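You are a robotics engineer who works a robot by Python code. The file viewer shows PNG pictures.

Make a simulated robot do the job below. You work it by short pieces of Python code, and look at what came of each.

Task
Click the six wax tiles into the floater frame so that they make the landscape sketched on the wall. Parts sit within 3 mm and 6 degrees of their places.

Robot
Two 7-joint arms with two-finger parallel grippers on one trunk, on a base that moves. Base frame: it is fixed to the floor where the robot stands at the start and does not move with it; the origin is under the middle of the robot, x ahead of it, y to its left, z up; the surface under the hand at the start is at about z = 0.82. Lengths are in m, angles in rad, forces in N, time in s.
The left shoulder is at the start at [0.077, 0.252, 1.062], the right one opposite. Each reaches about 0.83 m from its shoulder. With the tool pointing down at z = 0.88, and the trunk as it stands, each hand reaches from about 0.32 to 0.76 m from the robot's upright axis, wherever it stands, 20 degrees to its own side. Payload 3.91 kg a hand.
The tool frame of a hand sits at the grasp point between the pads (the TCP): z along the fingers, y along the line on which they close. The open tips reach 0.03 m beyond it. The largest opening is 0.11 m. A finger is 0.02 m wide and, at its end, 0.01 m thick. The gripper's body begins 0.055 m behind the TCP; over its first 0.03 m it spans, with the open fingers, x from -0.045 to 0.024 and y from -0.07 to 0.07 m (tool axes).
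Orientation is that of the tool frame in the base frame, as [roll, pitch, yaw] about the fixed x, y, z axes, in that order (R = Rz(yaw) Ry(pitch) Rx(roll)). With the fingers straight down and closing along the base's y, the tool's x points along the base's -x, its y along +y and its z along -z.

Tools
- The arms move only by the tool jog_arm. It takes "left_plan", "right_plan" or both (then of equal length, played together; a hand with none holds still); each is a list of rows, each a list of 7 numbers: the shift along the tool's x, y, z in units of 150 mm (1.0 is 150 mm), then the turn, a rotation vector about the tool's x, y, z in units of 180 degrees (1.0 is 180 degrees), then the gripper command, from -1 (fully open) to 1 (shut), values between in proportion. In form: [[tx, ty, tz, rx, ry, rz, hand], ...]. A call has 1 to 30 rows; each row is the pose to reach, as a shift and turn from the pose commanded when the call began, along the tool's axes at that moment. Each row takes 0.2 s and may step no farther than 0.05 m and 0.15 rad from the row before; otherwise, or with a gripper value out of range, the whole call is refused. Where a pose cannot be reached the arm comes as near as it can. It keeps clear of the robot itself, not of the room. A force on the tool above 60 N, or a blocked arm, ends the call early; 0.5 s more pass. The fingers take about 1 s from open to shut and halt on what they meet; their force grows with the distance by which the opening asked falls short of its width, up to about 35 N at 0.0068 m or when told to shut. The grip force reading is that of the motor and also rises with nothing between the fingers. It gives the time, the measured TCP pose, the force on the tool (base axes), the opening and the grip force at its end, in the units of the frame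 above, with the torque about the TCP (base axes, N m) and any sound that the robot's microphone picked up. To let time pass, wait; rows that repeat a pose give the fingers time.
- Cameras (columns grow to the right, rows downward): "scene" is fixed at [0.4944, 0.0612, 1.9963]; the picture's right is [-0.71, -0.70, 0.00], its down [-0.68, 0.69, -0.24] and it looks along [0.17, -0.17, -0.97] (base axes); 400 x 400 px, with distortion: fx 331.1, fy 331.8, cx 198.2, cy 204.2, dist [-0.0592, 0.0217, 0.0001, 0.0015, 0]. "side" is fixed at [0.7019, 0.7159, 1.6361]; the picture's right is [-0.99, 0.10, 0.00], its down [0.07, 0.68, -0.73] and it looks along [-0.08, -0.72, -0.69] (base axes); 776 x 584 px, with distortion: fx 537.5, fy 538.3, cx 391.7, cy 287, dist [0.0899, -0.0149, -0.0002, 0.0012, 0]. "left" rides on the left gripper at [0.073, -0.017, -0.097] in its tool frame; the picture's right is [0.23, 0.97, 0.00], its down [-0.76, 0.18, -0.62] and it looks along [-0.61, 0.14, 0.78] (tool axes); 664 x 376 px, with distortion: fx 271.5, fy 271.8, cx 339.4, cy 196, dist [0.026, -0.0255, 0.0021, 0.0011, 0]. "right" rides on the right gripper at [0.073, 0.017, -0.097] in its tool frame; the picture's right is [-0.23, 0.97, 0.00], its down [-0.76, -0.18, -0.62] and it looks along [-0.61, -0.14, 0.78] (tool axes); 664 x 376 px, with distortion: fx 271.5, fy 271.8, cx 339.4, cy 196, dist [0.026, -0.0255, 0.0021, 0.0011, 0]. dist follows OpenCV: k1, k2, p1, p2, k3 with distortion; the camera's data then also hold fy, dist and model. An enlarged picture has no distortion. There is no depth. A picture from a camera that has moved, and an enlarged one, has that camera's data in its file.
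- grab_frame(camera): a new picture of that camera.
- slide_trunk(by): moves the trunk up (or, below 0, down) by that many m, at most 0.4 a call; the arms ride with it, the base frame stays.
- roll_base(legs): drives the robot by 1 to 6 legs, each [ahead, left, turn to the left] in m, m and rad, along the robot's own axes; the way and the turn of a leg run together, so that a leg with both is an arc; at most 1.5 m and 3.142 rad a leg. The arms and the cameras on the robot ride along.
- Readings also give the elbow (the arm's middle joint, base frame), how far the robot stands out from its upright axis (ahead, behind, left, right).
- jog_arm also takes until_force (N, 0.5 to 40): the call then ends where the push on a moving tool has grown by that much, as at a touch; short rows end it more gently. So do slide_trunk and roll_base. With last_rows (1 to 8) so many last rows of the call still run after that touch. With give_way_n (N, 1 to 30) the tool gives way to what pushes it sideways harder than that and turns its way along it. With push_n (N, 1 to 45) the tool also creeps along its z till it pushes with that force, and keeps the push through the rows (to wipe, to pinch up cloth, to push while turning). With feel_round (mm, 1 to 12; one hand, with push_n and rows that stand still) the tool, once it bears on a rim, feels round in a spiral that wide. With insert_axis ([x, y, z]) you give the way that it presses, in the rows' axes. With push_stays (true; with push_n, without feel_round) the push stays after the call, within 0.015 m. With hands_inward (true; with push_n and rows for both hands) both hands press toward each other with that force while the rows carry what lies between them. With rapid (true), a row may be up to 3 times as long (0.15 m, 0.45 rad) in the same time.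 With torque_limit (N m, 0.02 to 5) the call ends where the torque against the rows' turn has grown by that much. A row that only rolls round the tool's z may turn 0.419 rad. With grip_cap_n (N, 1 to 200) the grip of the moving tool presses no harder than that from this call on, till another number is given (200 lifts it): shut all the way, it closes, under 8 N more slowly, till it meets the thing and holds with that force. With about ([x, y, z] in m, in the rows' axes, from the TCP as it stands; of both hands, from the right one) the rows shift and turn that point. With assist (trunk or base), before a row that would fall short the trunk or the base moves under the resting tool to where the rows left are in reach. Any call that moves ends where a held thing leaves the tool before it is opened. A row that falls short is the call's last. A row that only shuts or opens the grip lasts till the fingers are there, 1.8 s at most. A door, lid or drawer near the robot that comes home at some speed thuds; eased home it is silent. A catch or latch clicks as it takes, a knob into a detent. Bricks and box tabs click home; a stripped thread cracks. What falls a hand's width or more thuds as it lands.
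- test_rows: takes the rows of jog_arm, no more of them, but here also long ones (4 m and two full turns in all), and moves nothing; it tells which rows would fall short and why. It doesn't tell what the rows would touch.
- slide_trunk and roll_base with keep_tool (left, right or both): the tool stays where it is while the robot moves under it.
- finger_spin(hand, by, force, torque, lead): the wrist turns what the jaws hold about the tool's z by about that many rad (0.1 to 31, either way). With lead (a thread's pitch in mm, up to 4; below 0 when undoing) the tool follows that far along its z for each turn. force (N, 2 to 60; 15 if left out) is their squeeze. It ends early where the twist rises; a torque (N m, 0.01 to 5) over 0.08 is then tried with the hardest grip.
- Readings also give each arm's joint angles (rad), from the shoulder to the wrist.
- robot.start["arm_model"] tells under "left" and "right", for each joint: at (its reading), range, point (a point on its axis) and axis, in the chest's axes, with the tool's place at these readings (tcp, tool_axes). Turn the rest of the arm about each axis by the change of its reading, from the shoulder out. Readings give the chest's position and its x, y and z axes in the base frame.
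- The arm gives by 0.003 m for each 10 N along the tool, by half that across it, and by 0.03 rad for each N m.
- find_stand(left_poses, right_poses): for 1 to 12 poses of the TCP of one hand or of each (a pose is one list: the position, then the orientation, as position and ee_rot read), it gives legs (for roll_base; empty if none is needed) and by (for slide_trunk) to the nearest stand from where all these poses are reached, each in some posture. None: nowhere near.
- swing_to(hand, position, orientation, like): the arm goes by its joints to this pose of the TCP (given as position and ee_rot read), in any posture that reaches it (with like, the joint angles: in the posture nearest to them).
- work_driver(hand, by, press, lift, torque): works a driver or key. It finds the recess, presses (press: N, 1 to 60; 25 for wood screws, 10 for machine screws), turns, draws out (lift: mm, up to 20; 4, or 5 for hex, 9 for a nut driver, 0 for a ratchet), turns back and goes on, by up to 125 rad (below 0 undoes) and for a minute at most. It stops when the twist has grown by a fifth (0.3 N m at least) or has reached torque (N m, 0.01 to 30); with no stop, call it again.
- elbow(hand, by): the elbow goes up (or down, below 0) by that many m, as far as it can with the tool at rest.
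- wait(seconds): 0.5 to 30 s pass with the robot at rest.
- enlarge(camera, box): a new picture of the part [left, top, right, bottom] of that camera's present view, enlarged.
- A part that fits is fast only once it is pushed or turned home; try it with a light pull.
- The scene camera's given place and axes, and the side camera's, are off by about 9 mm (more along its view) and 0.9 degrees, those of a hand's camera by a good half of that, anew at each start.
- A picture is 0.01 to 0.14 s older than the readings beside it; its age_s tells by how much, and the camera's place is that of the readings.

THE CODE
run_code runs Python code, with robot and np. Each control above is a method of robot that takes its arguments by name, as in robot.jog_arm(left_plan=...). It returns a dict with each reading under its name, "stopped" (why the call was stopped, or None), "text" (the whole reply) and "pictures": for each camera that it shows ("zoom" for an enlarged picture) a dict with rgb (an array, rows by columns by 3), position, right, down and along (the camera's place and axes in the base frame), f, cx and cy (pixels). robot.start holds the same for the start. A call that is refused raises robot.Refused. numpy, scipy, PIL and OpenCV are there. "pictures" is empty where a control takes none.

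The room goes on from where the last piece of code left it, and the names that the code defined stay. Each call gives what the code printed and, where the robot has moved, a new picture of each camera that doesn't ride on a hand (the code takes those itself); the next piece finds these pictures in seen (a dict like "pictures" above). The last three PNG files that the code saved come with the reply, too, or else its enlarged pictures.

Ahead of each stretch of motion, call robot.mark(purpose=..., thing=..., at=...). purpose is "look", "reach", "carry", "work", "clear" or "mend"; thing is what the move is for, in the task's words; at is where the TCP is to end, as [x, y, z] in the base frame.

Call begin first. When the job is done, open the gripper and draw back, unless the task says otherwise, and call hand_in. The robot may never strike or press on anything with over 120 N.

Request:
begin()

```text
The code runs in /workdir/runs/start0.
time: 0.0
left_position: [0.4704, 0.1794, 1.0476]
left_ee_rot: [3.141, 0.001, 3.141]
left_ft_force: [0.3, 0.1, 1.3]
left_moment: [-0.01, 0.02, -0.02]
left_width: 0.1102
left_grip_force: 0.2
left_joint angles: [2.234, 0.649, -1.15, 1.834, -1.351, 2.011, -1.89]
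left_elbow: [0.353, 0.4314, 1.1032]
right_position: [0.3513, -0.5058, 1.077]
right_ee_rot: [-3.14, 0.001, 3.139]
right_ft_force: [0.6, 0.3, 0.5]
right_moment: [-0.02, -0.02, 0.0]
right_width: 0.1099
right_grip_force: 0.1
right_joint angles: [0.911, 2.15, -0.169, 1.88, 2.155, -1.606, 0.168]
right_elbow: [0.0421, -0.5352, 1.2371]
trunk travel left (down, up): [-0.324, 0.19]
robot x, y, heading: [0.0004, -0.0001, 0.001]
stands out: [0.517, 0.312, 0.506, 0.605]
chest position: [0.0599, 0.0002, 1.0727]
chest axes: [[0.8454, 0.0, -0.5341], [0.0, 1.0, 0.0], [0.5341, 0.0, 0.8454]]
at 0 s; pictures: scene, side
```

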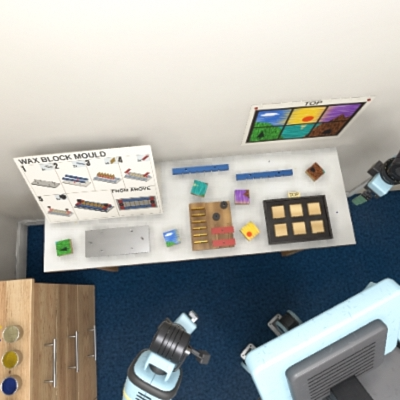

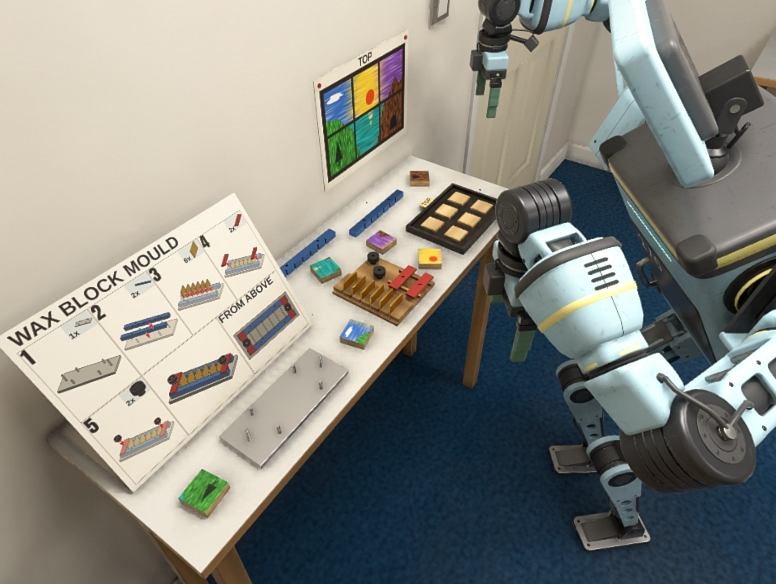

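```python
from PIL import Image
import cv2, json
print(robot.start.keys())
print(robot.start['text'])
print(robot.start['arm_model'])
def save(p,name):
    Image.fromarray(p['rgb'] if isinstance(p,dict) else p).save(name)
a=robot.enlarge(camera='side',box=[300,20,430,200]); 
print(a['text']); 
za=a['pictures']['zoom']; print({k:v for k,v in za.items() if k!='rgb'}, za['rgb'].shape)
save(za,'a.png')
b=robot.enlarge(camera='scene',box=[235,85,385,155])['pictures']['zoom']; save(b,'b.png')
c=robot.enlarge(camera='scene',box=[225,150,355,260])['pictures']['zoom']; save(c,'c.png')
for k,p in robot.start['pictures'].items(): print(k,{kk:v for kk,v in p.items() if kk!='rgb'})
```

```text
dict_keys(['stopped', 'text', 'time', 'left_position', 'left_ee_rot', 'left_ft_force', 'left_moment', 'left_width', 'left_grip_force', 'left_joint angles', 'left_elbow', 'right_position', 'right_ee_rot', 'right_ft_force', 'right_moment', 'right_width', 'right_grip_force', 'right_joint angles', 'right_elbow', 'trunk travel left (down, up)', 'robot x, y, heading', 'stands out', 'chest position', 'chest axes', 'pictures', 'arm_model'])
time: 0.0
left_position: [0.4704, 0.1794, 1.0476]
left_ee_rot: [3.141, 0.001, 3.141]
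left_ft_force: [0.3, 0.1, 1.3]
left_moment: [-0.01, 0.02, -0.02]
left_width: 0.1102
left_grip_force: 0.2
left_joint angles: [2.234, 0.649, -1.15, 1.834, -1.351, 2.011, -1.89]
left_elbow: [0.353, 0.4314, 1.1032]
right_position: [0.3513, -0.5058, 1.077]
right_ee_rot: [-3.14, 0.001, 3.139]
right_ft_force: [0.6, 0.3, 0.5]
right_moment: [-0.02, -0.02, 0.0]
right_width: 0.1099
right_grip_force: 0.1
right_joint angles: [0.911, 2.15, -0.169, 1.88, 2.155, -1.606, 0.168]
right_elbow: [0.0421, -0.5352, 1.2371]
trunk travel left (down, up): [-0.324, 0.19]
robot x, y, heading: [0.0004, -0.0001, 0.001]
stands out: [0.517, 0.312, 0.506, 0.605]
chest position: [0.0599, 0.0002, 1.0727]
chest axes: [[0.8454, 0.0, -0.5341], [0.0, 1.0, 0.0], [0.5341, 0.0, 0.8454]]
{'left': {'at': [2.23489, 0.64979, -1.15, 1.83364, -1.35106, 2.00992, -1.89089], 'range': [[-1.15192, 2.96706], [-0.40143, 2.56563], [-2.56563, 2.56563], [0.03491, 2.51327], [-2.86234, 2.86234], [-2.00713, 2.00713], [-3.00197, 3.00197]], 'point': [[0.02, 0.182, 0.0], [0.02, 0.252, 0.0], [0.0826, 0.3124, 0.049], [0.2342, 0.4315, 0.1832], [0.2551, 0.359, 0.2528], [0.2581, 0.1795, 0.3597], [0.2874, 0.1795, 0.3132]], 'axis': [[0.0, -1.0, 0.0], [-0.6163, 0.0, 0.7875], [-0.627, -0.605, -0.4907], [0.7571, -0.3252, -0.5666], [-0.0139, 0.859, -0.5117], [0.8024, 0.315, 0.5068], [-0.534, 0.0, 0.8455]], 'slides': [False, False, False, False, False, False, False], 'tcp': [0.3595, 0.1795, 0.1991], 'tool_axes': [[-0.8455, -0.0003, -0.534], [-0.0002, 1.0, -0.0002], [0.534, 0.0, -0.8455]]}, 'right': {'at': [0.91071, 2.15112, -0.1693, 1.87902, 2.15566, -1.60658, 0.1679], 'range': [[-1.15192, 2.96706], [-0.40143, 2.56563], [-2.56563, 2.56563], [0.03491, 2.51327], [-2.86234, 2.86234], [-2.00713, 2.00713], [-3.00197, 3.00197]], 'point': [[0.02, -0.182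, 0.0], [0.02, -0.252, 0.0], [-0.0232, -0.3355, 0.0336], [-0.1027, -0.5331, 0.1327], [-0.0286, -0.5416, 0.2034], [0.1413, -0.5069, 0.3199], [0.1708, -0.507, 0.2734]], 'axis': [[0.0, -1.0, 0.0], [-0.6132, 0.0, -0.7899], [-0.4331, -0.8363, 0.3362], [-0.5479, 0.5404, 0.6385], [0.8133, 0.1657, 0.5577], [0.1394, -0.9862, 0.0896], [0.5354, -0.001, -0.8446]], 'slides': [False, False, False, False, False, False, False], 'tcp': [0.2431, -0.5071, 0.1594], 'tool_axes': [[-0.8446, 0.0014, -0.5354], [0.0018, 1.0, -0.0001], [0.5354, -0.001, -0.8446]]}}
3.34 times; it has an f, cx and cy of its own
{'position': array([0.7019, 0.7159, 1.6361]), 'right': array([-0.9946,  0.1034,  0.    ]), 'down': array([ 0.071,  0.683, -0.727]), 'along': array([-0.0752, -0.7231, -0.6866]), 'f': 1795.3, 'cx': 476.6, 'cy': 872.3, 'age_s': 0.123} (584, 776, 3)
scene {'position': array([0.4944, 0.0612, 1.9963]), 'right': array([-0.7127, -0.7014,  0.    ]), 'down': array([-0.6803,  0.6912, -0.2437]), 'along': array([ 0.1709, -0.1737, -0.9699]), 'f': 331.1, 'cx': 198.2, 'cy': 204.2, 'fy': 331.8, 'dist': array([-0.0592,  0.0217,  0.0001,  0.0015,  0.    ]), 'model': 'radial', 'age_s': 0.128}
right {'position': array([ 0.2785, -0.4908,  1.1743]), 'right': array([2.274e-01, 9.738e-01, 4.000e-04]), 'down': array([ 0.7608, -0.1779,  0.6242]), 'along': array([ 0.6078, -0.1417, -0.7813]), 'f': 271.5, 'cx': 339.4, 'cy': 196.0, 'fy': 271.8, 'dist': array([ 0.026 , -0.0255,  0.0021,  0.0011,  0.    ]), 'model': 'radial', 'age_s': 0.113}
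left {'position': array([0.3972, 0.1621, 1.1474]), 'right': array([-2.267e-01,  9.740e-01, -4.000e-04]), 'down': array([0.7616, 0.1775, 0.6233]), 'along': array([ 0.6071,  0.141 , -0.782 ]), 'f': 271.5, 'cx': 339.4, 'cy': 196.0, 'fy': 271.8, 'dist': array([ 0.026 , -0.0255,  0.0021,  0.0011,  0.    ]), 'model': 'radial', 'age_s': 0.138}
side {'position': array([0.7019, 0.7159, 1.6361]), 'right': array([-0.9946,  0.1034,  0.    ]), 'down': array([ 0.071,  0.683, -0.727]), 'along': array([-0.0752, -0.7231, -0.6866]), 'f': 537.5, 'cx': 391.7, 'cy': 287.0, 'fy': 538.3, 'dist': array([ 0.0899, -0.0149, -0.0002,  0.0012,  0.    ]), 'model': 'radial', 'age_s': 0.123}
at 0 s; pictures: a.png, b.png, c.png
```

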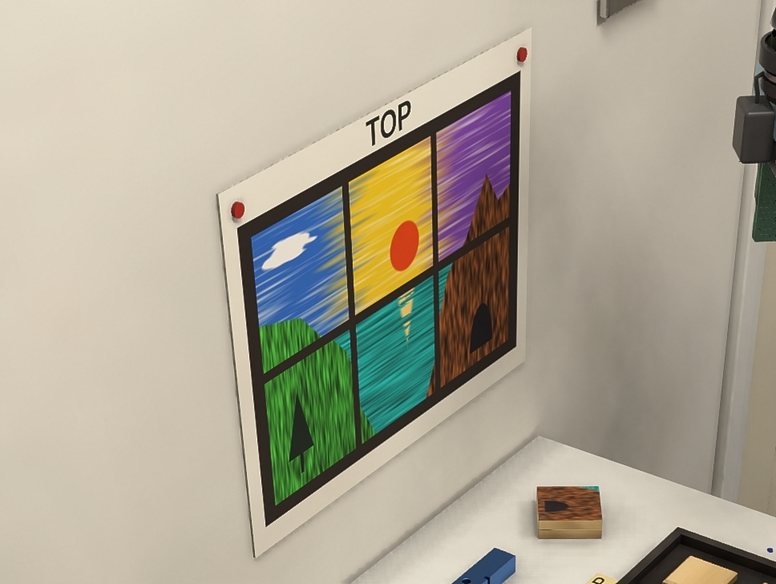

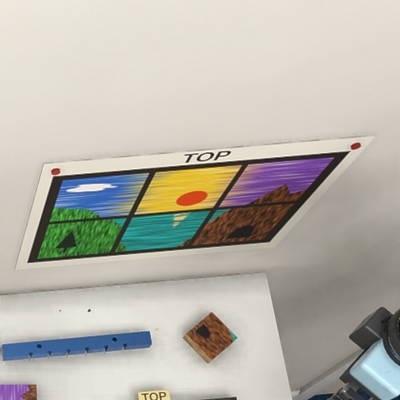

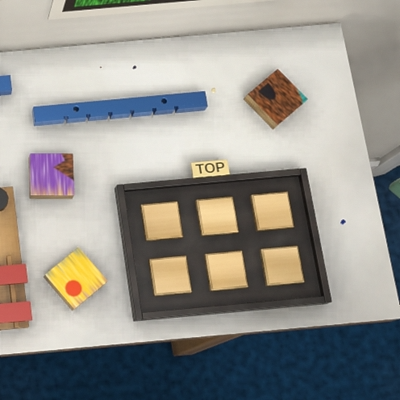

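```python
Z={}
def zoom(cam,c,half,name=None):
    p=robot.enlarge(camera=cam,box=[int(c[0]-half),int(c[1]-half),int(c[0]+half),int(c[1]+half)])['pictures']['zoom']
    if name: Z[name]=p
    return p
p=robot.enlarge(camera='side',box=[390,170,520,268])['pictures']['zoom']; Z['side_frame']=p; save(p,'a.png')
p=robot.enlarge(camera='side',box=[300,220,460,360])['pictures']['zoom']; Z['side_mid']=p; save(p,'b.png')
l=robot.grab_frame(camera='left')['pictures']['left']; r=robot.grab_frame(camera='right')['pictures']['right']
save(np.vstack([l['rgb'],r['rgb']]),'c.png')
```

```text
at 0 s; pictures: a.png, b.png, c.png
```

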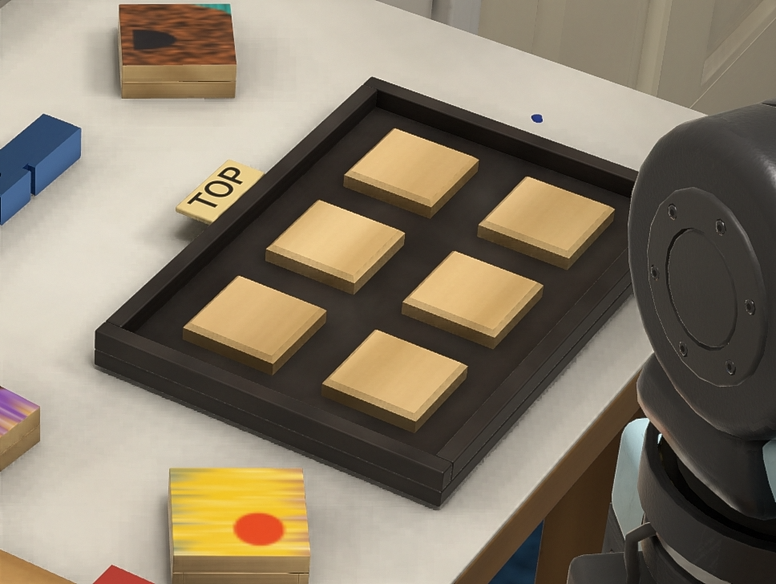

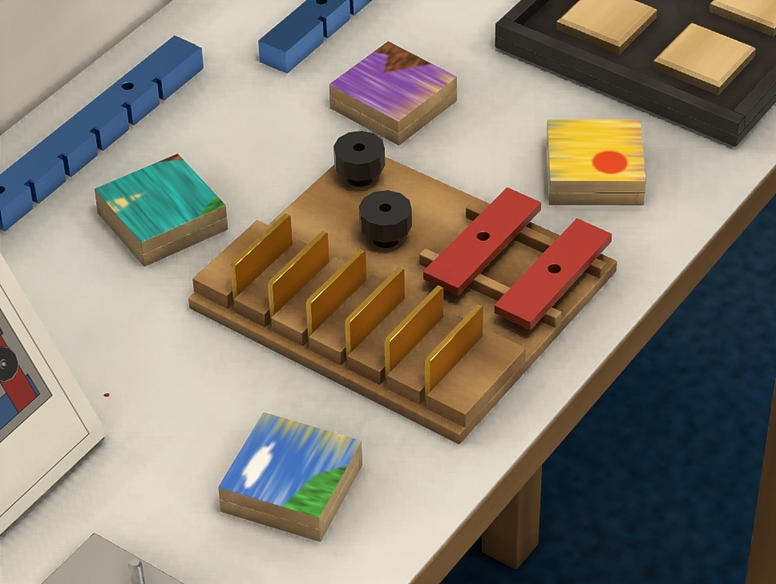

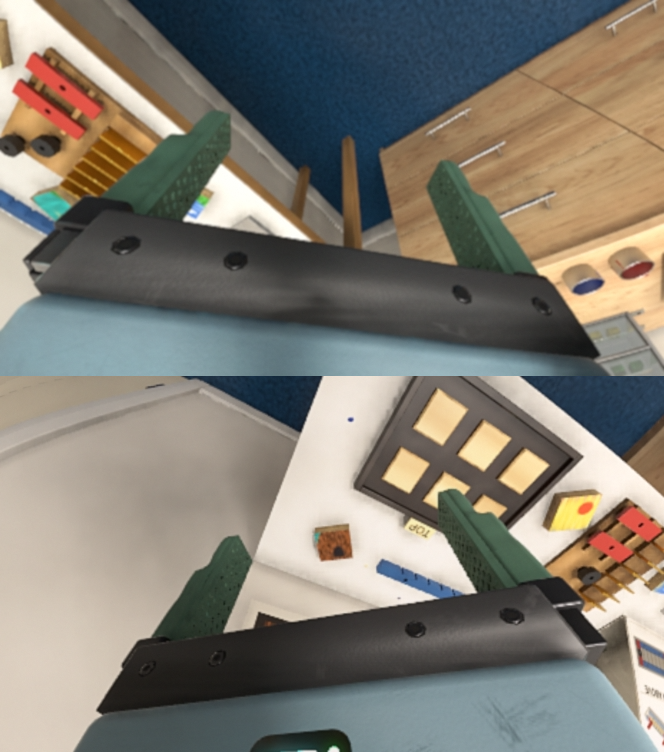

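```python
def ray(p,uv):
    uv=np.array(uv,float).reshape(-1,2)
    fy=p.get('fy',p['f'])
    if p.get('dist') is not None:
        K=np.array([[p['f'],0,p['cx']],[0,fy,p['cy']],[0,0,1]])
        n=cv2.undistortPoints(uv.reshape(-1,1,2),K,np.array(p['dist'],float)).reshape(-1,2)
    else:
        n=(uv-[p['cx'],p['cy']])/[p['f'],fy]
    d=n[:,:1]*np.array(p['right'])+n[:,1:]*np.array(p['down'])+np.array(p['along'])
    return d/np.linalg.norm(d,axis=1,keepdims=True)
def onz(p,uv,z):
    d=ray(p,uv); o=np.array(p['position'])
    return o+d*((z-o[2])/d[:,2:3])
def proj(p,X):
    X=np.array(X,float).reshape(-1,3)-np.array(p['position'])
    c=np.stack([X@np.array(p['right']),X@np.array(p['down']),X@np.array(p['along'])],1)
    fy=p.get('fy',p['f'])
    K=np.array([[p['f'],0,p['cx']],[0,fy,p['cy']],[0,0,1]])
    d=np.array(p['dist'],float) if p.get('dist') is not None else np.zeros(5)
    return cv2.projectPoints(c,np.zeros(3),np.zeros(3),K,d)[0].reshape(-1,2)
def tri(views):
    A=np.zeros((3,3));b=np.zeros(3)
    for p,uv in views:
        d=ray(p,uv)[0];M=np.eye(3)-np.outer(d,d);A+=M;b+=M@np.array(p['position'])
    X=np.linalg.solve(A,b)
    return X,[float(np.linalg.norm(np.cross(X-np.array(p['position']),ray(p,uv)[0]))) for p,uv in views]
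S0=robot.start['pictures']['scene']; D0=robot.start['pictures']['side']
px={'tree':((65,247),(204,491)),'cloud':((171,237),(357,332)),'water':((200,188),(326,268)),'peak':((242,196),(381,240)),'sun':((250,231),(430,256)),'cave':((316,171),(419,176))}
ims=[];ims2=[]
for k,(a,b) in px.items():
    print(k,tri([(S0,a),(D0,b)]))
    pa=zoom('scene',a,25,'sc_'+k); pb=zoom('side',b,48,'sd_'+k)
    print(pa['rgb'].shape,pb['rgb'].shape,pa['f'],pb['f'])
    ims.append(pa['rgb']); ims2.append(pb['rgb'][92:492,188:588])
save(np.vstack([np.hstack(ims[:3]),np.hstack(ims[3:])]),'a.png')
save(np.vstack([np.hstack(ims2[:3]),np.hstack(ims2[3:])]),'b.png')
```

```text
tree (array([0.93632129, 0.29532435, 0.83471129]), [0.009541347388306651, 0.009541347388306611])
(400, 400, 3) (584, 776, 3) 2553.4 3353.3
cloud (array([0.68963055, 0.00457354, 0.84317637]), [0.007102977565011426, 0.007102977565011353])
(400, 400, 3) (584, 776, 3) 2640.7 3282.8
water (array([ 0.74553949, -0.19570953,  0.83970515]), [0.009288542007589612, 0.009288542007589488])
(400, 400, 3) (584, 776, 3) 2645.2 3274.6
peak (array([ 0.61496038, -0.28057356,  0.84207204]), [0.008861155578166344, 0.008861155578166226])
(400, 400, 3) (584, 776, 3) 2640.7 3282.8
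sun (array([ 0.50878514, -0.20583873,  0.84635146]), [0.009740298702696378, 0.009740298702696448])
(400, 400, 3) (584, 776, 3) 2636.2 3280.1
cave (array([ 0.48559238, -0.54401774,  0.84466271]), [0.010642358996451603, 0.010642358996451677])
(400, 400, 3) (584, 776, 3) 2592.0 3307.9
at 0 s; pictures: a.png, b.png
```

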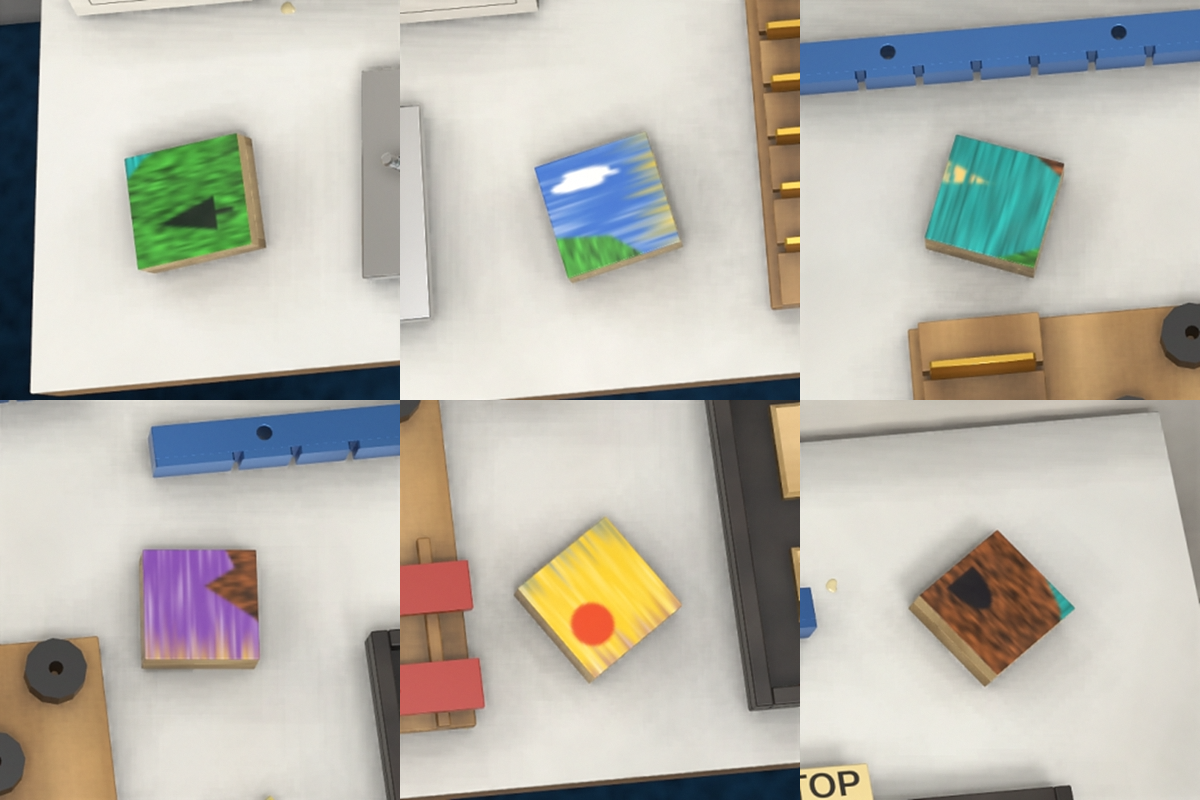

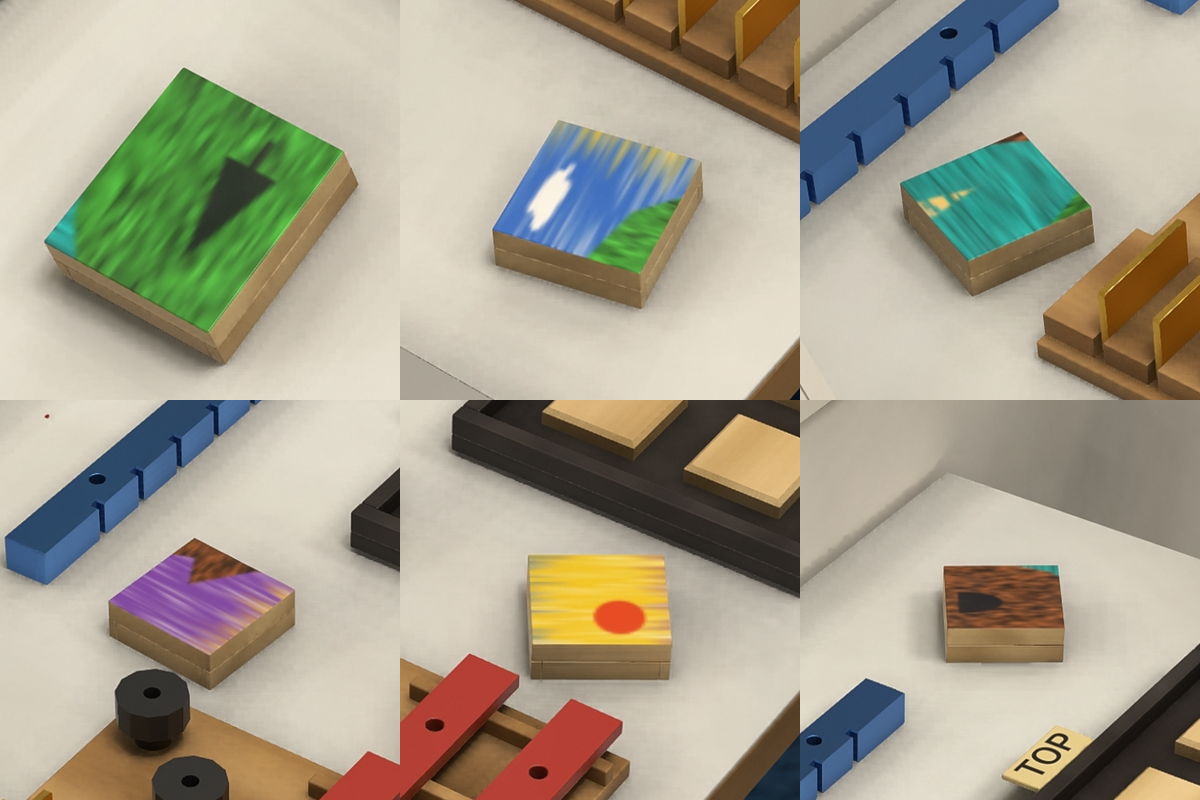

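```python
H=cv2.getPerspectiveTransform(np.float32([[238,229],[520,71],[516,348],[267,526]]),np.float32([[0,0],[900,0],[900,610],[0,610]]))
save(cv2.warpPerspective(za['rgb'],H,(900,610)),'a.png')
p=robot.enlarge(camera='right',box=[345,0,605,150])['pictures']['zoom']; Z['r0_frame']=p; print({k:v for k,v in p.items() if k!='rgb'})
save(cv2.resize(p['rgb'],None,fx=2,fy=2,interpolation=cv2.INTER_CUBIC),'b.png')
p=zoom('scene',(298,219),38,'sc_frame'); save(cv2.resize(p['rgb'],None,fx=3,fy=3,interpolation=cv2.INTER_CUBIC),'c.png')
```

```text
{'position': array([ 0.2785, -0.4908,  1.1743]), 'right': array([2.274e-01, 9.738e-01, 4.000e-04]), 'down': array([ 0.7608, -0.1779,  0.6242]), 'along': array([ 0.6078, -0.1417, -0.7813]), 'f': 659.1, 'cx': -3.5, 'cy': 487.8, 'age_s': 0.113}
at 0 s; pictures: a.png, b.png, c.png
```

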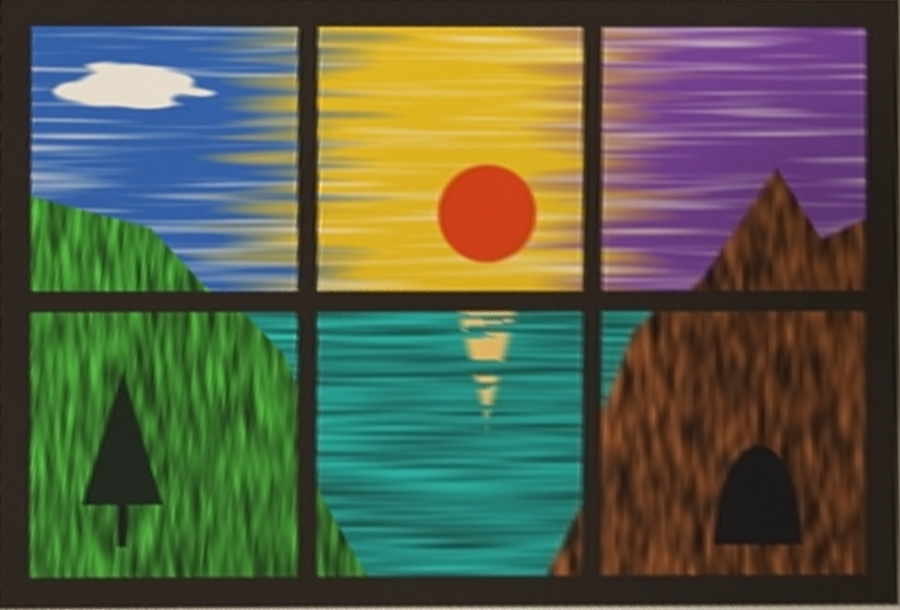

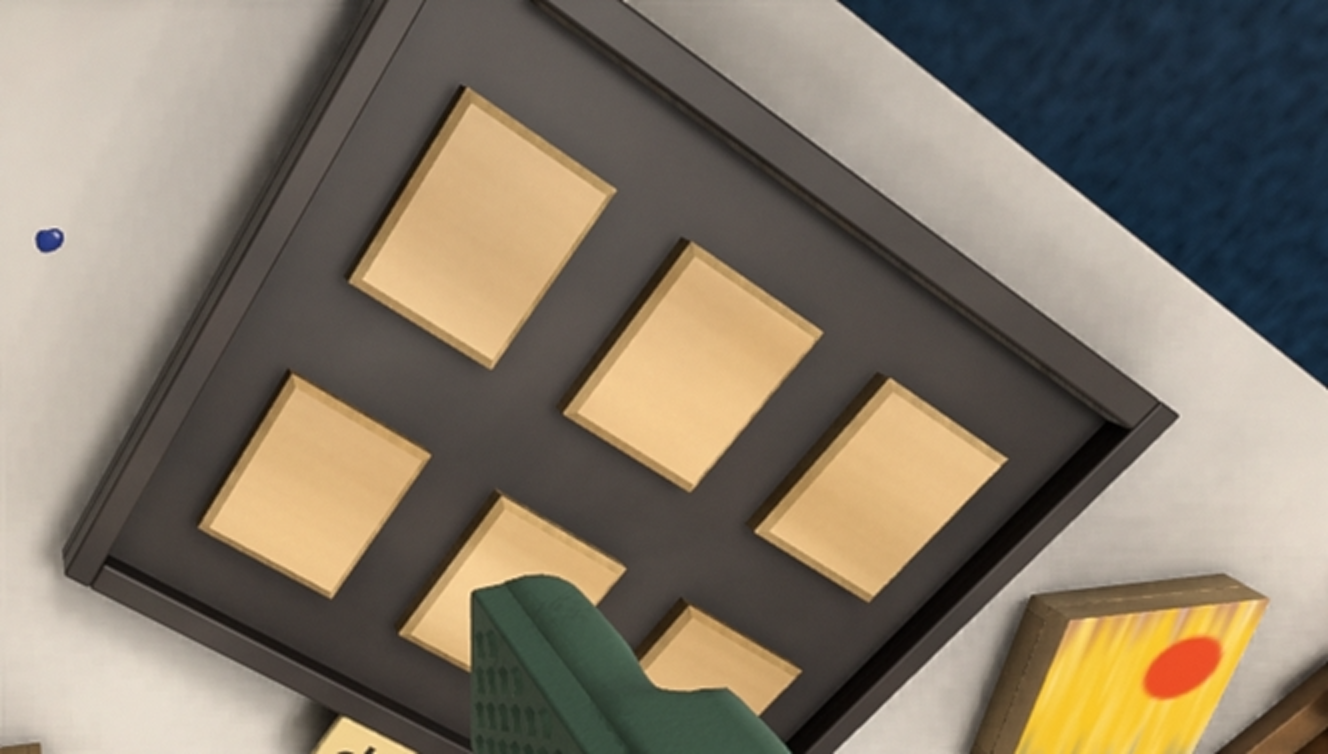

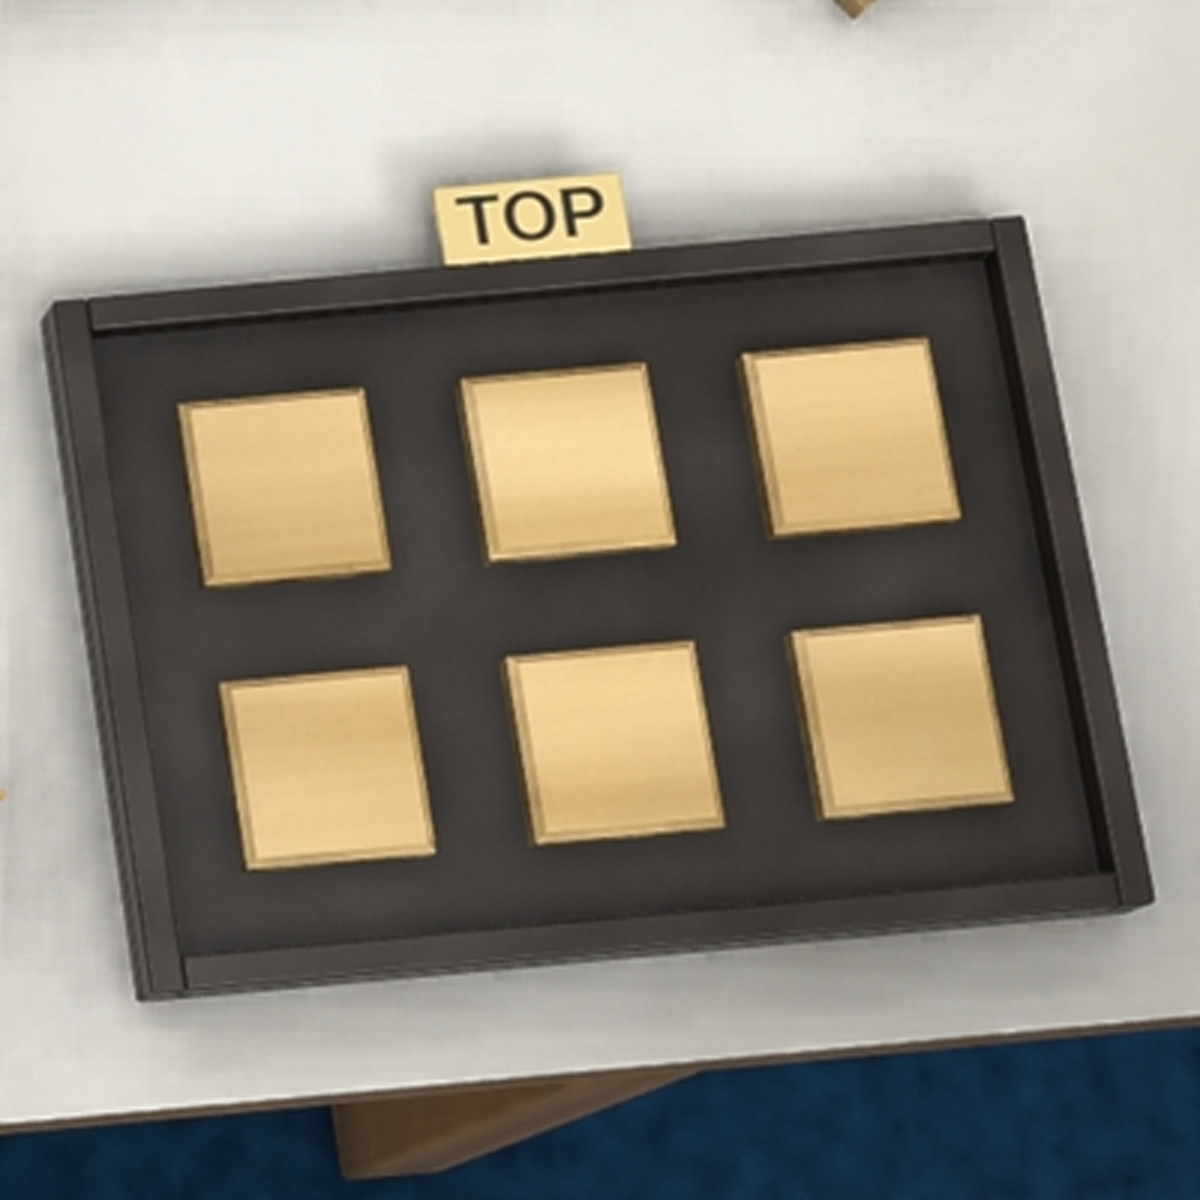

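```python
from scipy.spatial.transform import Rotation as Rot
from scipy.optimize import least_squares
CS=np.array([[-1,1],[1,1],[1,-1],[-1,-1]],float) # TL TR BR BL ; local x right, y top
def R2(a): return np.array([[np.cos(a),-np.sin(a)],[np.sin(a),np.cos(a)]])
def corr(p,d):
    Rc=np.stack([p['right'],p['down'],p['along']],1); U,_,V=np.linalg.svd(Rc); Rc=U@V
    q=dict(p); q['position']=np.array(p['position'])+Rc@d[:3]
    Rn=Rc@Rot.from_rotvec(d[3:6]).as_matrix(); q['right'],q['down'],q['along']=Rn.T
    return q
names=['cloud','sun','peak','tree','water','cave']
cell={'cloud':(-1,.5),'sun':(0,.5),'peak':(1,.5),'tree':(-1,-.5),'water':(0,-.5),'cave':(1,-.5)}
off={'tree':(0,0),'cloud':(400,0),'water':(800,0),'peak':(0,400),'sun':(400,400),'cave':(800,400)}
sc={'tree':[(139,268),(125,158),(237,134),(252,245)],'cloud':[(535,167),(646,131),(681,240),(570,277)],'water':[(926,238),(957,135),(1064,163),(1034,266)],
'peak':[(145,659),(143,550),(256,550),(260,659)],'sun':[(606,517),(681,604),(595,677),(520,591)],'cave':[(1075,607),(997,673),(920,596),(998,530)]}
sd={'tree':[(209,333),(44,242),(184,67),(343,151)],'cloud':[(492,230),(559,120),(702,161),(641,274)],'water':[(968,261),(900,183),(1022,131),(1091,207)],
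'peak':[(209,653),(108,602),(195,538),(294,589)],'sun':[(528,555),(664,555),(671,644),(531,644)],'cave':[(1058,565),(1064,627),(947,628),(944,566)]}
sdb={'tree':{0:(224,365),3:(358,184)},'cloud':{0:(495,264),3:(641,308)},'water':{0:(973,296),3:(1094,241)},'peak':{0:(210,689),1:(110,636),3:(294,623)},'sun':{2:(669,679),3:(531,679)},'cave':{1:(1062,661),2:(946,662)}}
pad_sc={'cloud':[(182,404),(363,388),(391,570),(207,586)],'sun':[(463,378),(646,362),(677,546),(492,562)],'peak':[(743,352),(928,337),(961,519),(777,536)],'tree':[(222,682),(407,666),(436,853),(249,869)],'water':[(506,657),(694,641),(725,827),(537,843)],'cave':[(792,631),(979,615),(1014,801),(824,817)]}
pad_sd={'cloud':[(183,325),None,(326,313),(273,364)],'sun':[(265,246),None,(405,236),(354,284)],'peak':[(344,175),None,(479,162),(431,208)],'tree':[(322,381),None,(467,368),(415,421)],'water':[(402,298),None,(543,288),(495,337)],'cave':[(478,223),None,(614,211),(569,259)]}
pad_r={'cave':[(492,370),(349,279),(467,87),(617,189)],'water':[(691,492),(563,412),(692,241),(823,332)],'tree':[(869,602),(754,529),(889,377),(1008,459)],'peak':[(331,599),(199,527),(292,372),(431,454)]}
OBS=[] # (cam, pic, fn(P)->X, uv)
def tile_pt(k,i,top=True): return lambda P: np.r_[P[k][:2]+R2(P[k][2])@CS[i]*P['w'][0]/2, P['zt'][0]+(P['h'][0] if top else 0)]
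def fr(P,xy,z): return np.r_[P['F'][:2]+R2(P['F'][2])@np.array(xy), P['zt'][0]+z]
def pad_pt(k,i): return lambda P: fr(P,np.array(cell[k])*P['pitch'][0]+CS[i]*P['a'][0]/2,P['hp'][0])
def rim_pt(i,top=True): return lambda P: fr(P,CS[i]*P['rim']/2,P['hr'][0] if top else 0)
for k in names:
    for i in range(4):
        OBS.append(('scene',Z['sc_'+k],tile_pt(k,i),np.array(sc[k][i])-off[k]))
        OBS.append(('side',Z['sd_'+k],tile_pt(k,i),np.array(sd[k][i])-off[k]+[188,92]))
        if i in sdb[k]: OBS.append(('side',Z['sd_'+k],tile_pt(k,i,False),np.array(sdb[k][i])-off[k]+[188,92]))
        OBS.append(('scene',Z['sc_frame'],pad_pt(k,i),(np.array(pad_sc[k][i])+.5)/3-.5))
        if pad_sd[k][i]: OBS.append(('side',Z['side_frame'],pad_pt(k,i),np.array(pad_sd[k][i])))
        if k in pad_r: OBS.append(('right',Z['r0_frame'],pad_pt(k,i),(np.array(pad_r[k][i])+.5)/2-.5))
for i,uv in enumerate([(53,302),(1023,216),(1155,899),(149,990)]): OBS.append(('scene',Z['sc_frame'],rim_pt(i),(np.array(uv)+.5)/3-.5))
for i,t,uv in [(0,1,(95,333)),(1,1,(372,77)),(3,1,(441,477)),(0,0,(95,365)),(3,0,(440,510))]: OBS.append(('side',Z['side_frame'],rim_pt(i,t),np.array(uv)))
for f,uv in [(rim_pt(3),(1180,415)),(rim_pt(1),(66,573)),(tile_pt('sun',2),(1269,599)),(tile_pt('sun',1),(1069,620))]: OBS.append(('right',Z['r0_frame'],f,(np.array(uv)+.5)/2-.5))
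P0={'scene':np.zeros(6),'side':np.zeros(6),'right':np.zeros(6),'zt':np.array([.82]),'w':np.array([.05]),'h':np.array([.018]),'F':np.array([.42,-.36,-2.4]),'pitch':np.array([.06]),'a':np.array([.04]),'hp':np.array([.012]),'rim':np.array([.22,.15]),'hr':np.array([.018])}
for k in names:
    X=onz(Z['sc_'+k],np.array(sc[k])-off[k],.84); d=X[1]-X[0]+X[2]-X[3]; P0[k]=np.r_[X.mean(0)[:2],np.arctan2(d[1],d[0])]
def pack(P): return np.concatenate([P[k] for k in P])
def unpack(x,P0):
    P={};i=0
    for k in P0: P[k]=x[i:i+len(P0[k])];i+=len(P0[k])
    return P
def res(x):
    P=unpack(x,P0);r=[]
    for cam,p,f,uv in OBS: r+=list((proj(corr(p,P[cam]),f(P))[0]-uv)/0.8)
    for c,s in (('scene',1),('side',1),('right',.55)): r+=list(P[c]/(s*np.array([.005,.005,.008,.009,.009,.009])))
    r.append((P['zt'][0]-.82)/.005)
    return np.array(r)
s=least_squares(res,pack(P0),x_scale=0.01); P=unpack(s.x,P0); sd_=unpack(np.sqrt(np.diag(np.linalg.inv(s.jac.T@s.jac))),P0)
np.set_printoptions(precision=4,suppress=True,linewidth=160)
for k in P: print(k,P[k],'+-',sd_[k])
print(np.sqrt(np.mean(s.fun**2)),np.abs(s.fun).max())
Sc=corr(S0,P['scene']); print('table',onz(Sc,[(44,271),(356,243),(336,147),(44,222)],P['zt'][0]))
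print('cabinet',onz(Sc,[(33,279),(30,399)],.9), onz(Sc,[(95,284),(96,399)],0.0))
```

```text
scene [ 0.0008 -0.0081  0.0045  0.0048 -0.0096 -0.0028] +- [0.003  0.0035 0.0047 0.003  0.0017 0.0031]
side [ 0.0016  0.0008 -0.0012 -0.0068 -0.0014 -0.0021] +- [0.0036 0.0029 0.0055 0.0008 0.0023 0.0023]
right [ 0.0013 -0.0003 -0.005  -0.0008 -0.0009 -0.0003] +- [0.0025 0.0024 0.0031 0.0039 0.0029 0.0029]
zt [0.8157] +- [0.0031]
w [0.0516] +- [0.0002]
h [0.0172] +- [0.0002]
F [ 0.4246 -0.3625 -2.2716] +- [0.0029 0.0025 0.0032]
pitch [0.066] +- [0.0003]
a [0.0431] +- [0.0002]
hp [0.0154] +- [0.0002]
rim [0.2278 0.1616] +- [0.0011 0.0008]
hr [0.018] +- [0.0003]
cloud [ 0.6973  0.0017 -2.0382] +- [0.003  0.0028 0.0042]
sun [ 0.518  -0.2111  3.0382] +- [0.0028 0.0025 0.0044]
peak [ 0.6236 -0.2829 -0.7896] +- [0.003  0.0025 0.0045]
tree [ 0.9468  0.2995 -0.5618] +- [0.0038 0.0039 0.0038]
water [ 0.757  -0.1962 -1.0663] +- [0.0032 0.0027 0.0044]
cave [ 0.4951 -0.5484  1.478 ] +- [0.0031 0.0028 0.0049]
0.9689505762588916 4.925745390390048
table [[ 0.938   0.4074  0.8157]
 [ 0.2163 -0.4497  0.8157]
 [ 0.5023 -0.6895  0.8157]
 [ 1.0771  0.2956  0.8157]]
cabinet [[0.9126 0.4251 0.9   ]
 [0.6381 0.6596 0.9   ]] [[0.9642 0.4797 0.    ]
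 [0.4928 0.8892 0.    ]]
at 0 s; pictures: none, as the robot has not moved
```

```python
TH=P['F'][2]+np.pi/2
def tab(X): X=np.array(X); return np.r_[R2(-TH)@X[:2],X[2:]]
def untab(X): X=np.array(X,float); return np.r_[R2(TH)@X[:2],X[2:]]
Sd=corr(D0,P['side'])
for n,a_,b_ in [('boardTR',(154,145),(234,193)),('boardBR',(161,213),(312,327)),('boardBL',(47,224),(135,490))]:
    X,e=tri([(Sc,a_),(Sd,b_)]); print(n,tab(X),e)
for n,a_,b_ in [('pinL',(56,172),(238,209)),('pinR',(356,146),(522,54)),('postBL',(16,268),(254,557))]:
    X,e=tri([(corr(robot.enlarge(camera='scene',box=[235,85,385,155])['pictures']['zoom'],P['scene']),a_),(corr(za,P['side']),b_)]); print(n,tab(X),e)
for k in names: print(k,tab(P[k][:2]),np.degrees(P[k][2]-TH)%360)
def Rtool(psi): # psi: base-frame direction of tool x
    x=np.array([np.cos(psi),np.sin(psi),0]);z=np.array([0,0,-1.]);return np.stack([x,np.cross(z,x),z],1)
def pose(xy,z,psi): return list(map(float,np.r_[xy[:2],z,Rot.from_matrix(Rtool(psi)).as_euler('xyz')]))
def cellxy(k,P): return P['F'][:2]+R2(P['F'][2])@(np.array(cell[k])*P['pitch'][0])
side={'cave':0,'peak':-np.pi/2,'sun':-np.pi/2,'water':-np.pi/2,'cloud':-np.pi/2,'tree':-np.pi/2}
L=[];Rr=[]
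for k in names:
    (Rr if k in('cave','peak','sun') else L).extend([pose(P[k],.85,P[k][2]+side[k]),pose(cellxy(k,P),.86,P['F'][2]+side[k])])
print(robot.find_stand(left_poses=L,right_poses=Rr)['text'])
p=robot.enlarge(camera='side',box=[430,0,570,125])['pictures']['zoom']; save(p,'a.png')
p=robot.enlarge(camera='side',box=[450,170,700,400])['pictures']['zoom']; save(p,'b.png')
p=robot.enlarge(camera='scene',box=[120,290,230,400])['pictures']['zoom']; save(p,'c.png')
```

```text
boardTR [0.7822 0.4701 1.0712] [0.002766975338388079, 0.0027669753383877532]
boardBR [0.6252 0.4843 0.8181] [0.002796539767410988, 0.002796539767411059]
boardBL [0.6169 0.8971 0.8368] [0.002785834204270133, 0.0027858342042699647]
pinL [0.8289 0.1626 1.1506] [0.00016328845280277478, 0.00016328845280251587]
pinR [ 0.8303 -0.1686  1.1501] [5.393218393716469e-05, 5.3932183937141585e-05]
postBL [0.8341 0.1752 0.893 ] [0.00015334415213739952, 0.00015334415213749008]
cloud [0.5319 0.4509] 283.3674855496398
sun [0.5321 0.1726] 214.22460372229295
peak [0.659  0.1858] 354.91257853443403
tree [0.5306 0.8394] 7.964610129159964
water [0.7051 0.3381] 339.0551763209272
cave [ 0.7321 -0.0999] 124.83449901318258
legs: None
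by: None
at 0 s; pictures: scene, side, a.png, b.png, c.png
```

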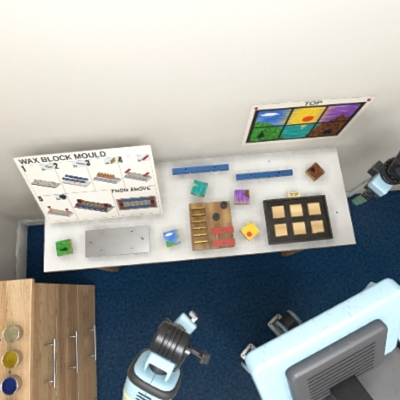

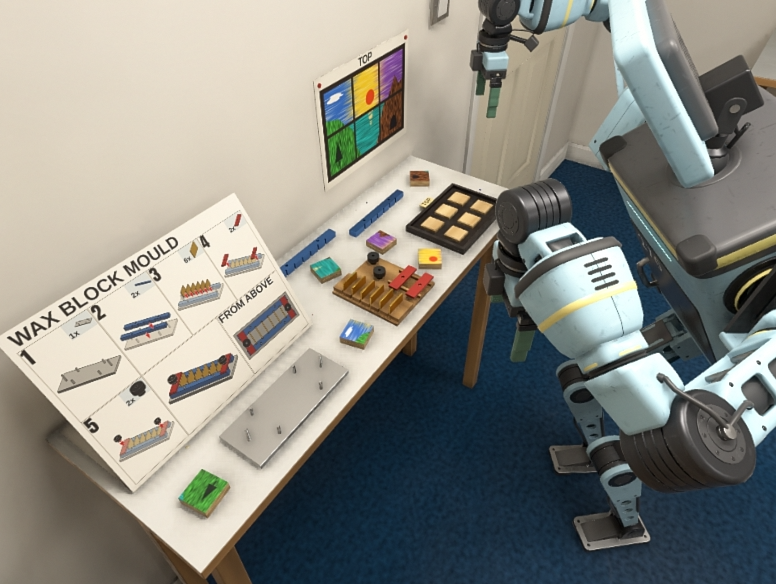

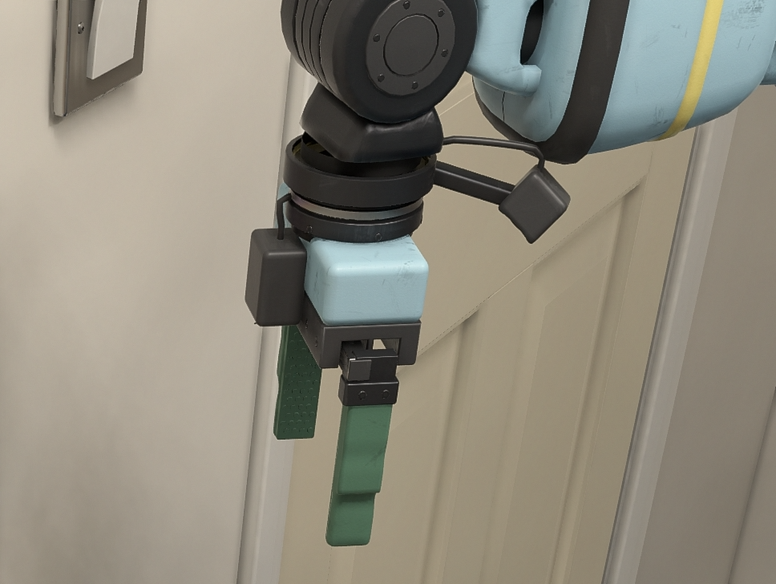

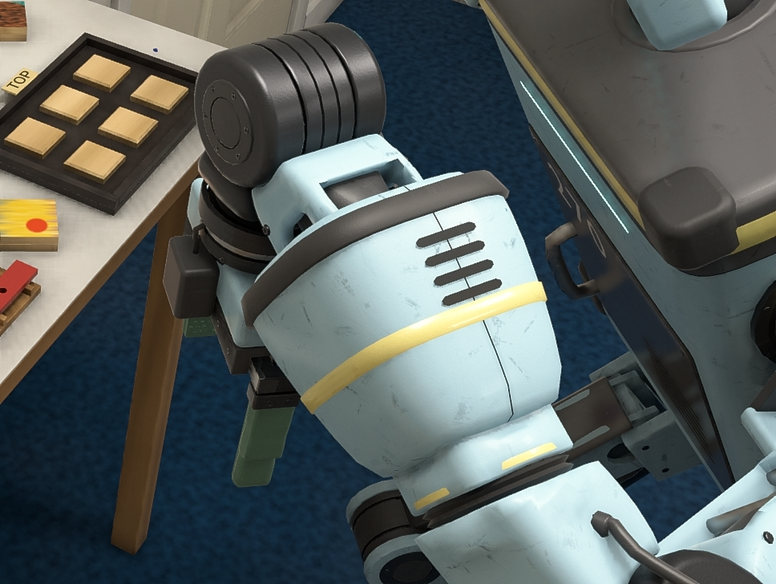

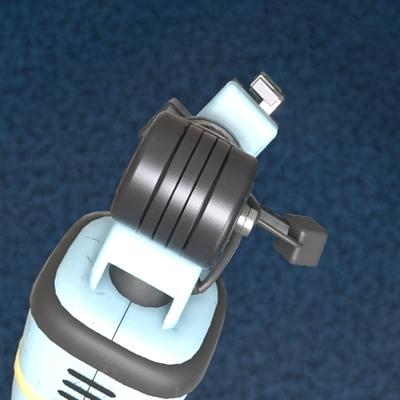

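```python
AM=robot.start['arm_model']
def fk(h,q,cp,cR):
    m=AM[h];T=np.eye(4);pts=[]
    for i in range(7):
        a=np.array(m['axis'][i]);a=a/np.linalg.norm(a);p=np.array(m['point'][i])
        pts.append(cp+cR@(T[:3,:3]@p+T[:3,3]))
        R=Rot.from_rotvec(a*(q[i]-m['at'][i])).as_matrix();E=np.eye(4);E[:3,:3]=R;E[:3,3]=p-R@p;T=T@E
    return cp+cR@(T[:3,:3]@m['tcp']+T[:3,3]), cR@T[:3,:3]@np.array(m['tool_axes']).T, np.array(pts)
st=robot.start
CMD={h:(np.array(st[h+'_position']),Rot.from_euler('xyz',st[h+'_ee_rot']).as_matrix()) for h in('left','right')}
def row(h,p,R,g,base=None):
    p0,R0=base or CMD[h]
    return [float(v) for v in np.r_[R0.T@(p-p0)/.15,Rot.from_matrix(R0.T@R).as_rotvec()/np.pi,g]]
def test(h,seq):
    rows=[row(h,np.r_[xy[:2],z],Rtool(psi),0) for xy,z,psi in seq]
    return robot.test_rows(**{h+'_plan':rows})
def wrap(a): return (a+np.pi)%(2*np.pi)-np.pi
for k in ('cave','peak','sun'):
  for sdn,sa in (('right',0),('bottom',-np.pi/2),('left',np.pi),('top',np.pi/2)):
    a0=P[k][2]+sa; a1=a0+wrap(P['F'][2]-P[k][2]); c=cellxy(k,P)
    t=test('right',[(P[k],.95,a0),(P[k],.85,a0),(P[k],.92,a0),((P[k][:2]+c)/2,.92,(a0+a1)/2),(c,.92,a1),(c,.855,a1)])
    print(k,sdn,round(np.degrees(a0-TH)%360),round(np.degrees(a1-TH)%360),t['text'])
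print(t.keys())
```

```text
cave right 125 270 every row is in reach
cave bottom 35 180 every row is in reach
cave left 305 90 every row is in reach
cave top 215 0 every row is in reach
peak right 355 270 every row is in reach
peak bottom 265 180 every row is in reach
peak left 175 90 every row is in reach
peak top 85 0 right hand would fall short: row 4, 5 (row 4: joint 2, 7 at its end (1 is at the shoulder); short by 0.1 m and 0.559 rad; another posture of the arm reaches the last pose; with assist the robot looks for a place from which the rows are in reach)
sun right 214 270 every row is in reach
sun bottom 124 180 every row is in reach
sun left 34 90 right hand would fall short: row 4, 5 (row 4: joint 2, 7 at its end (1 is at the shoulder); short by 0.004 m and 0.349 rad; another posture of the arm reaches the last pose; with assist the robot looks for a place from which the rows are in reach)
sun top 304 0 every row is in reach
dict_keys(['stopped', 'text', 'every row is in reach', 'pictures'])
at 0 s; pictures: scene, side
```

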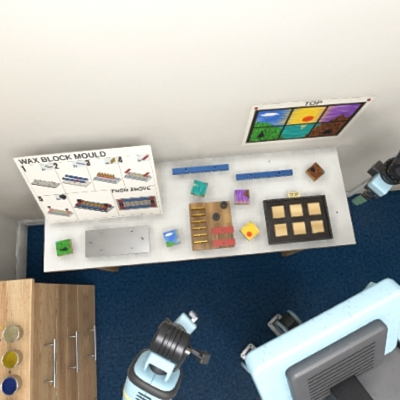

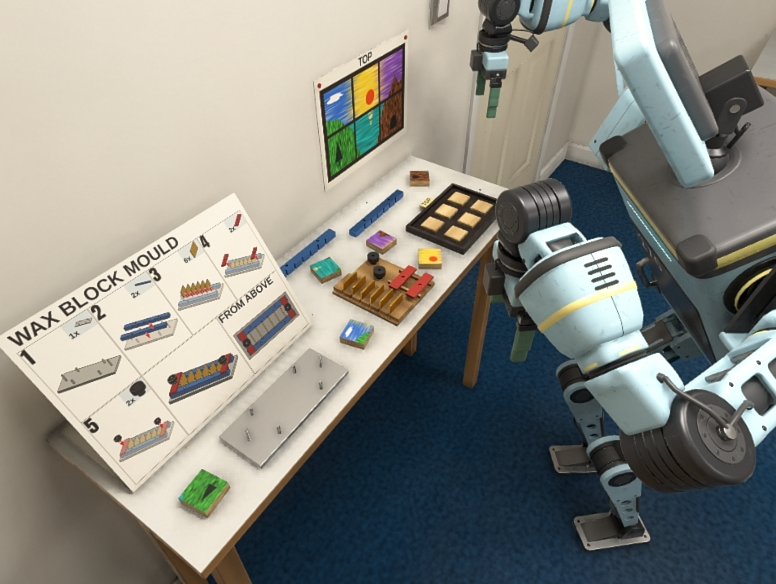

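```python
side={'cave':np.pi/2,'peak':0,'sun':0}
seq=[]
for k in ('cave','peak','sun'):
    a0=P[k][2]+side[k]; a1=a0+wrap(P['F'][2]-P[k][2]); c=cellxy(k,P)
    seq+=[(P[k],.91,a0),(P[k],.85,a0),(P[k],.91,a0),((P[k][:2]+c)/2,.92,(a0+a1)/2),(c,.9,a1),(c,.855,a1),(c,.91,a1)]
print(test('right',seq)['text'])
ims=[]
for n,cam,c in [('rt0','right',(232,178)),('rt1','right',(455,132)),('lt0','left',(213,130)),('lt1','left',(445,180))]:
    p=zoom(cam,c,31,n); print(p['f'],p['rgb'].shape); ims.append(p['rgb'])
save(np.vstack([np.hstack(ims[:2]),np.hstack(ims[2:])]),'a.png')
```

```text
every row is in reach
1651.7 (377, 664, 3)
1655.5 (377, 664, 3)
1655.5 (377, 664, 3)
1655.5 (377, 664, 3)
at 0 s; pictures: scene, side, a.png
```

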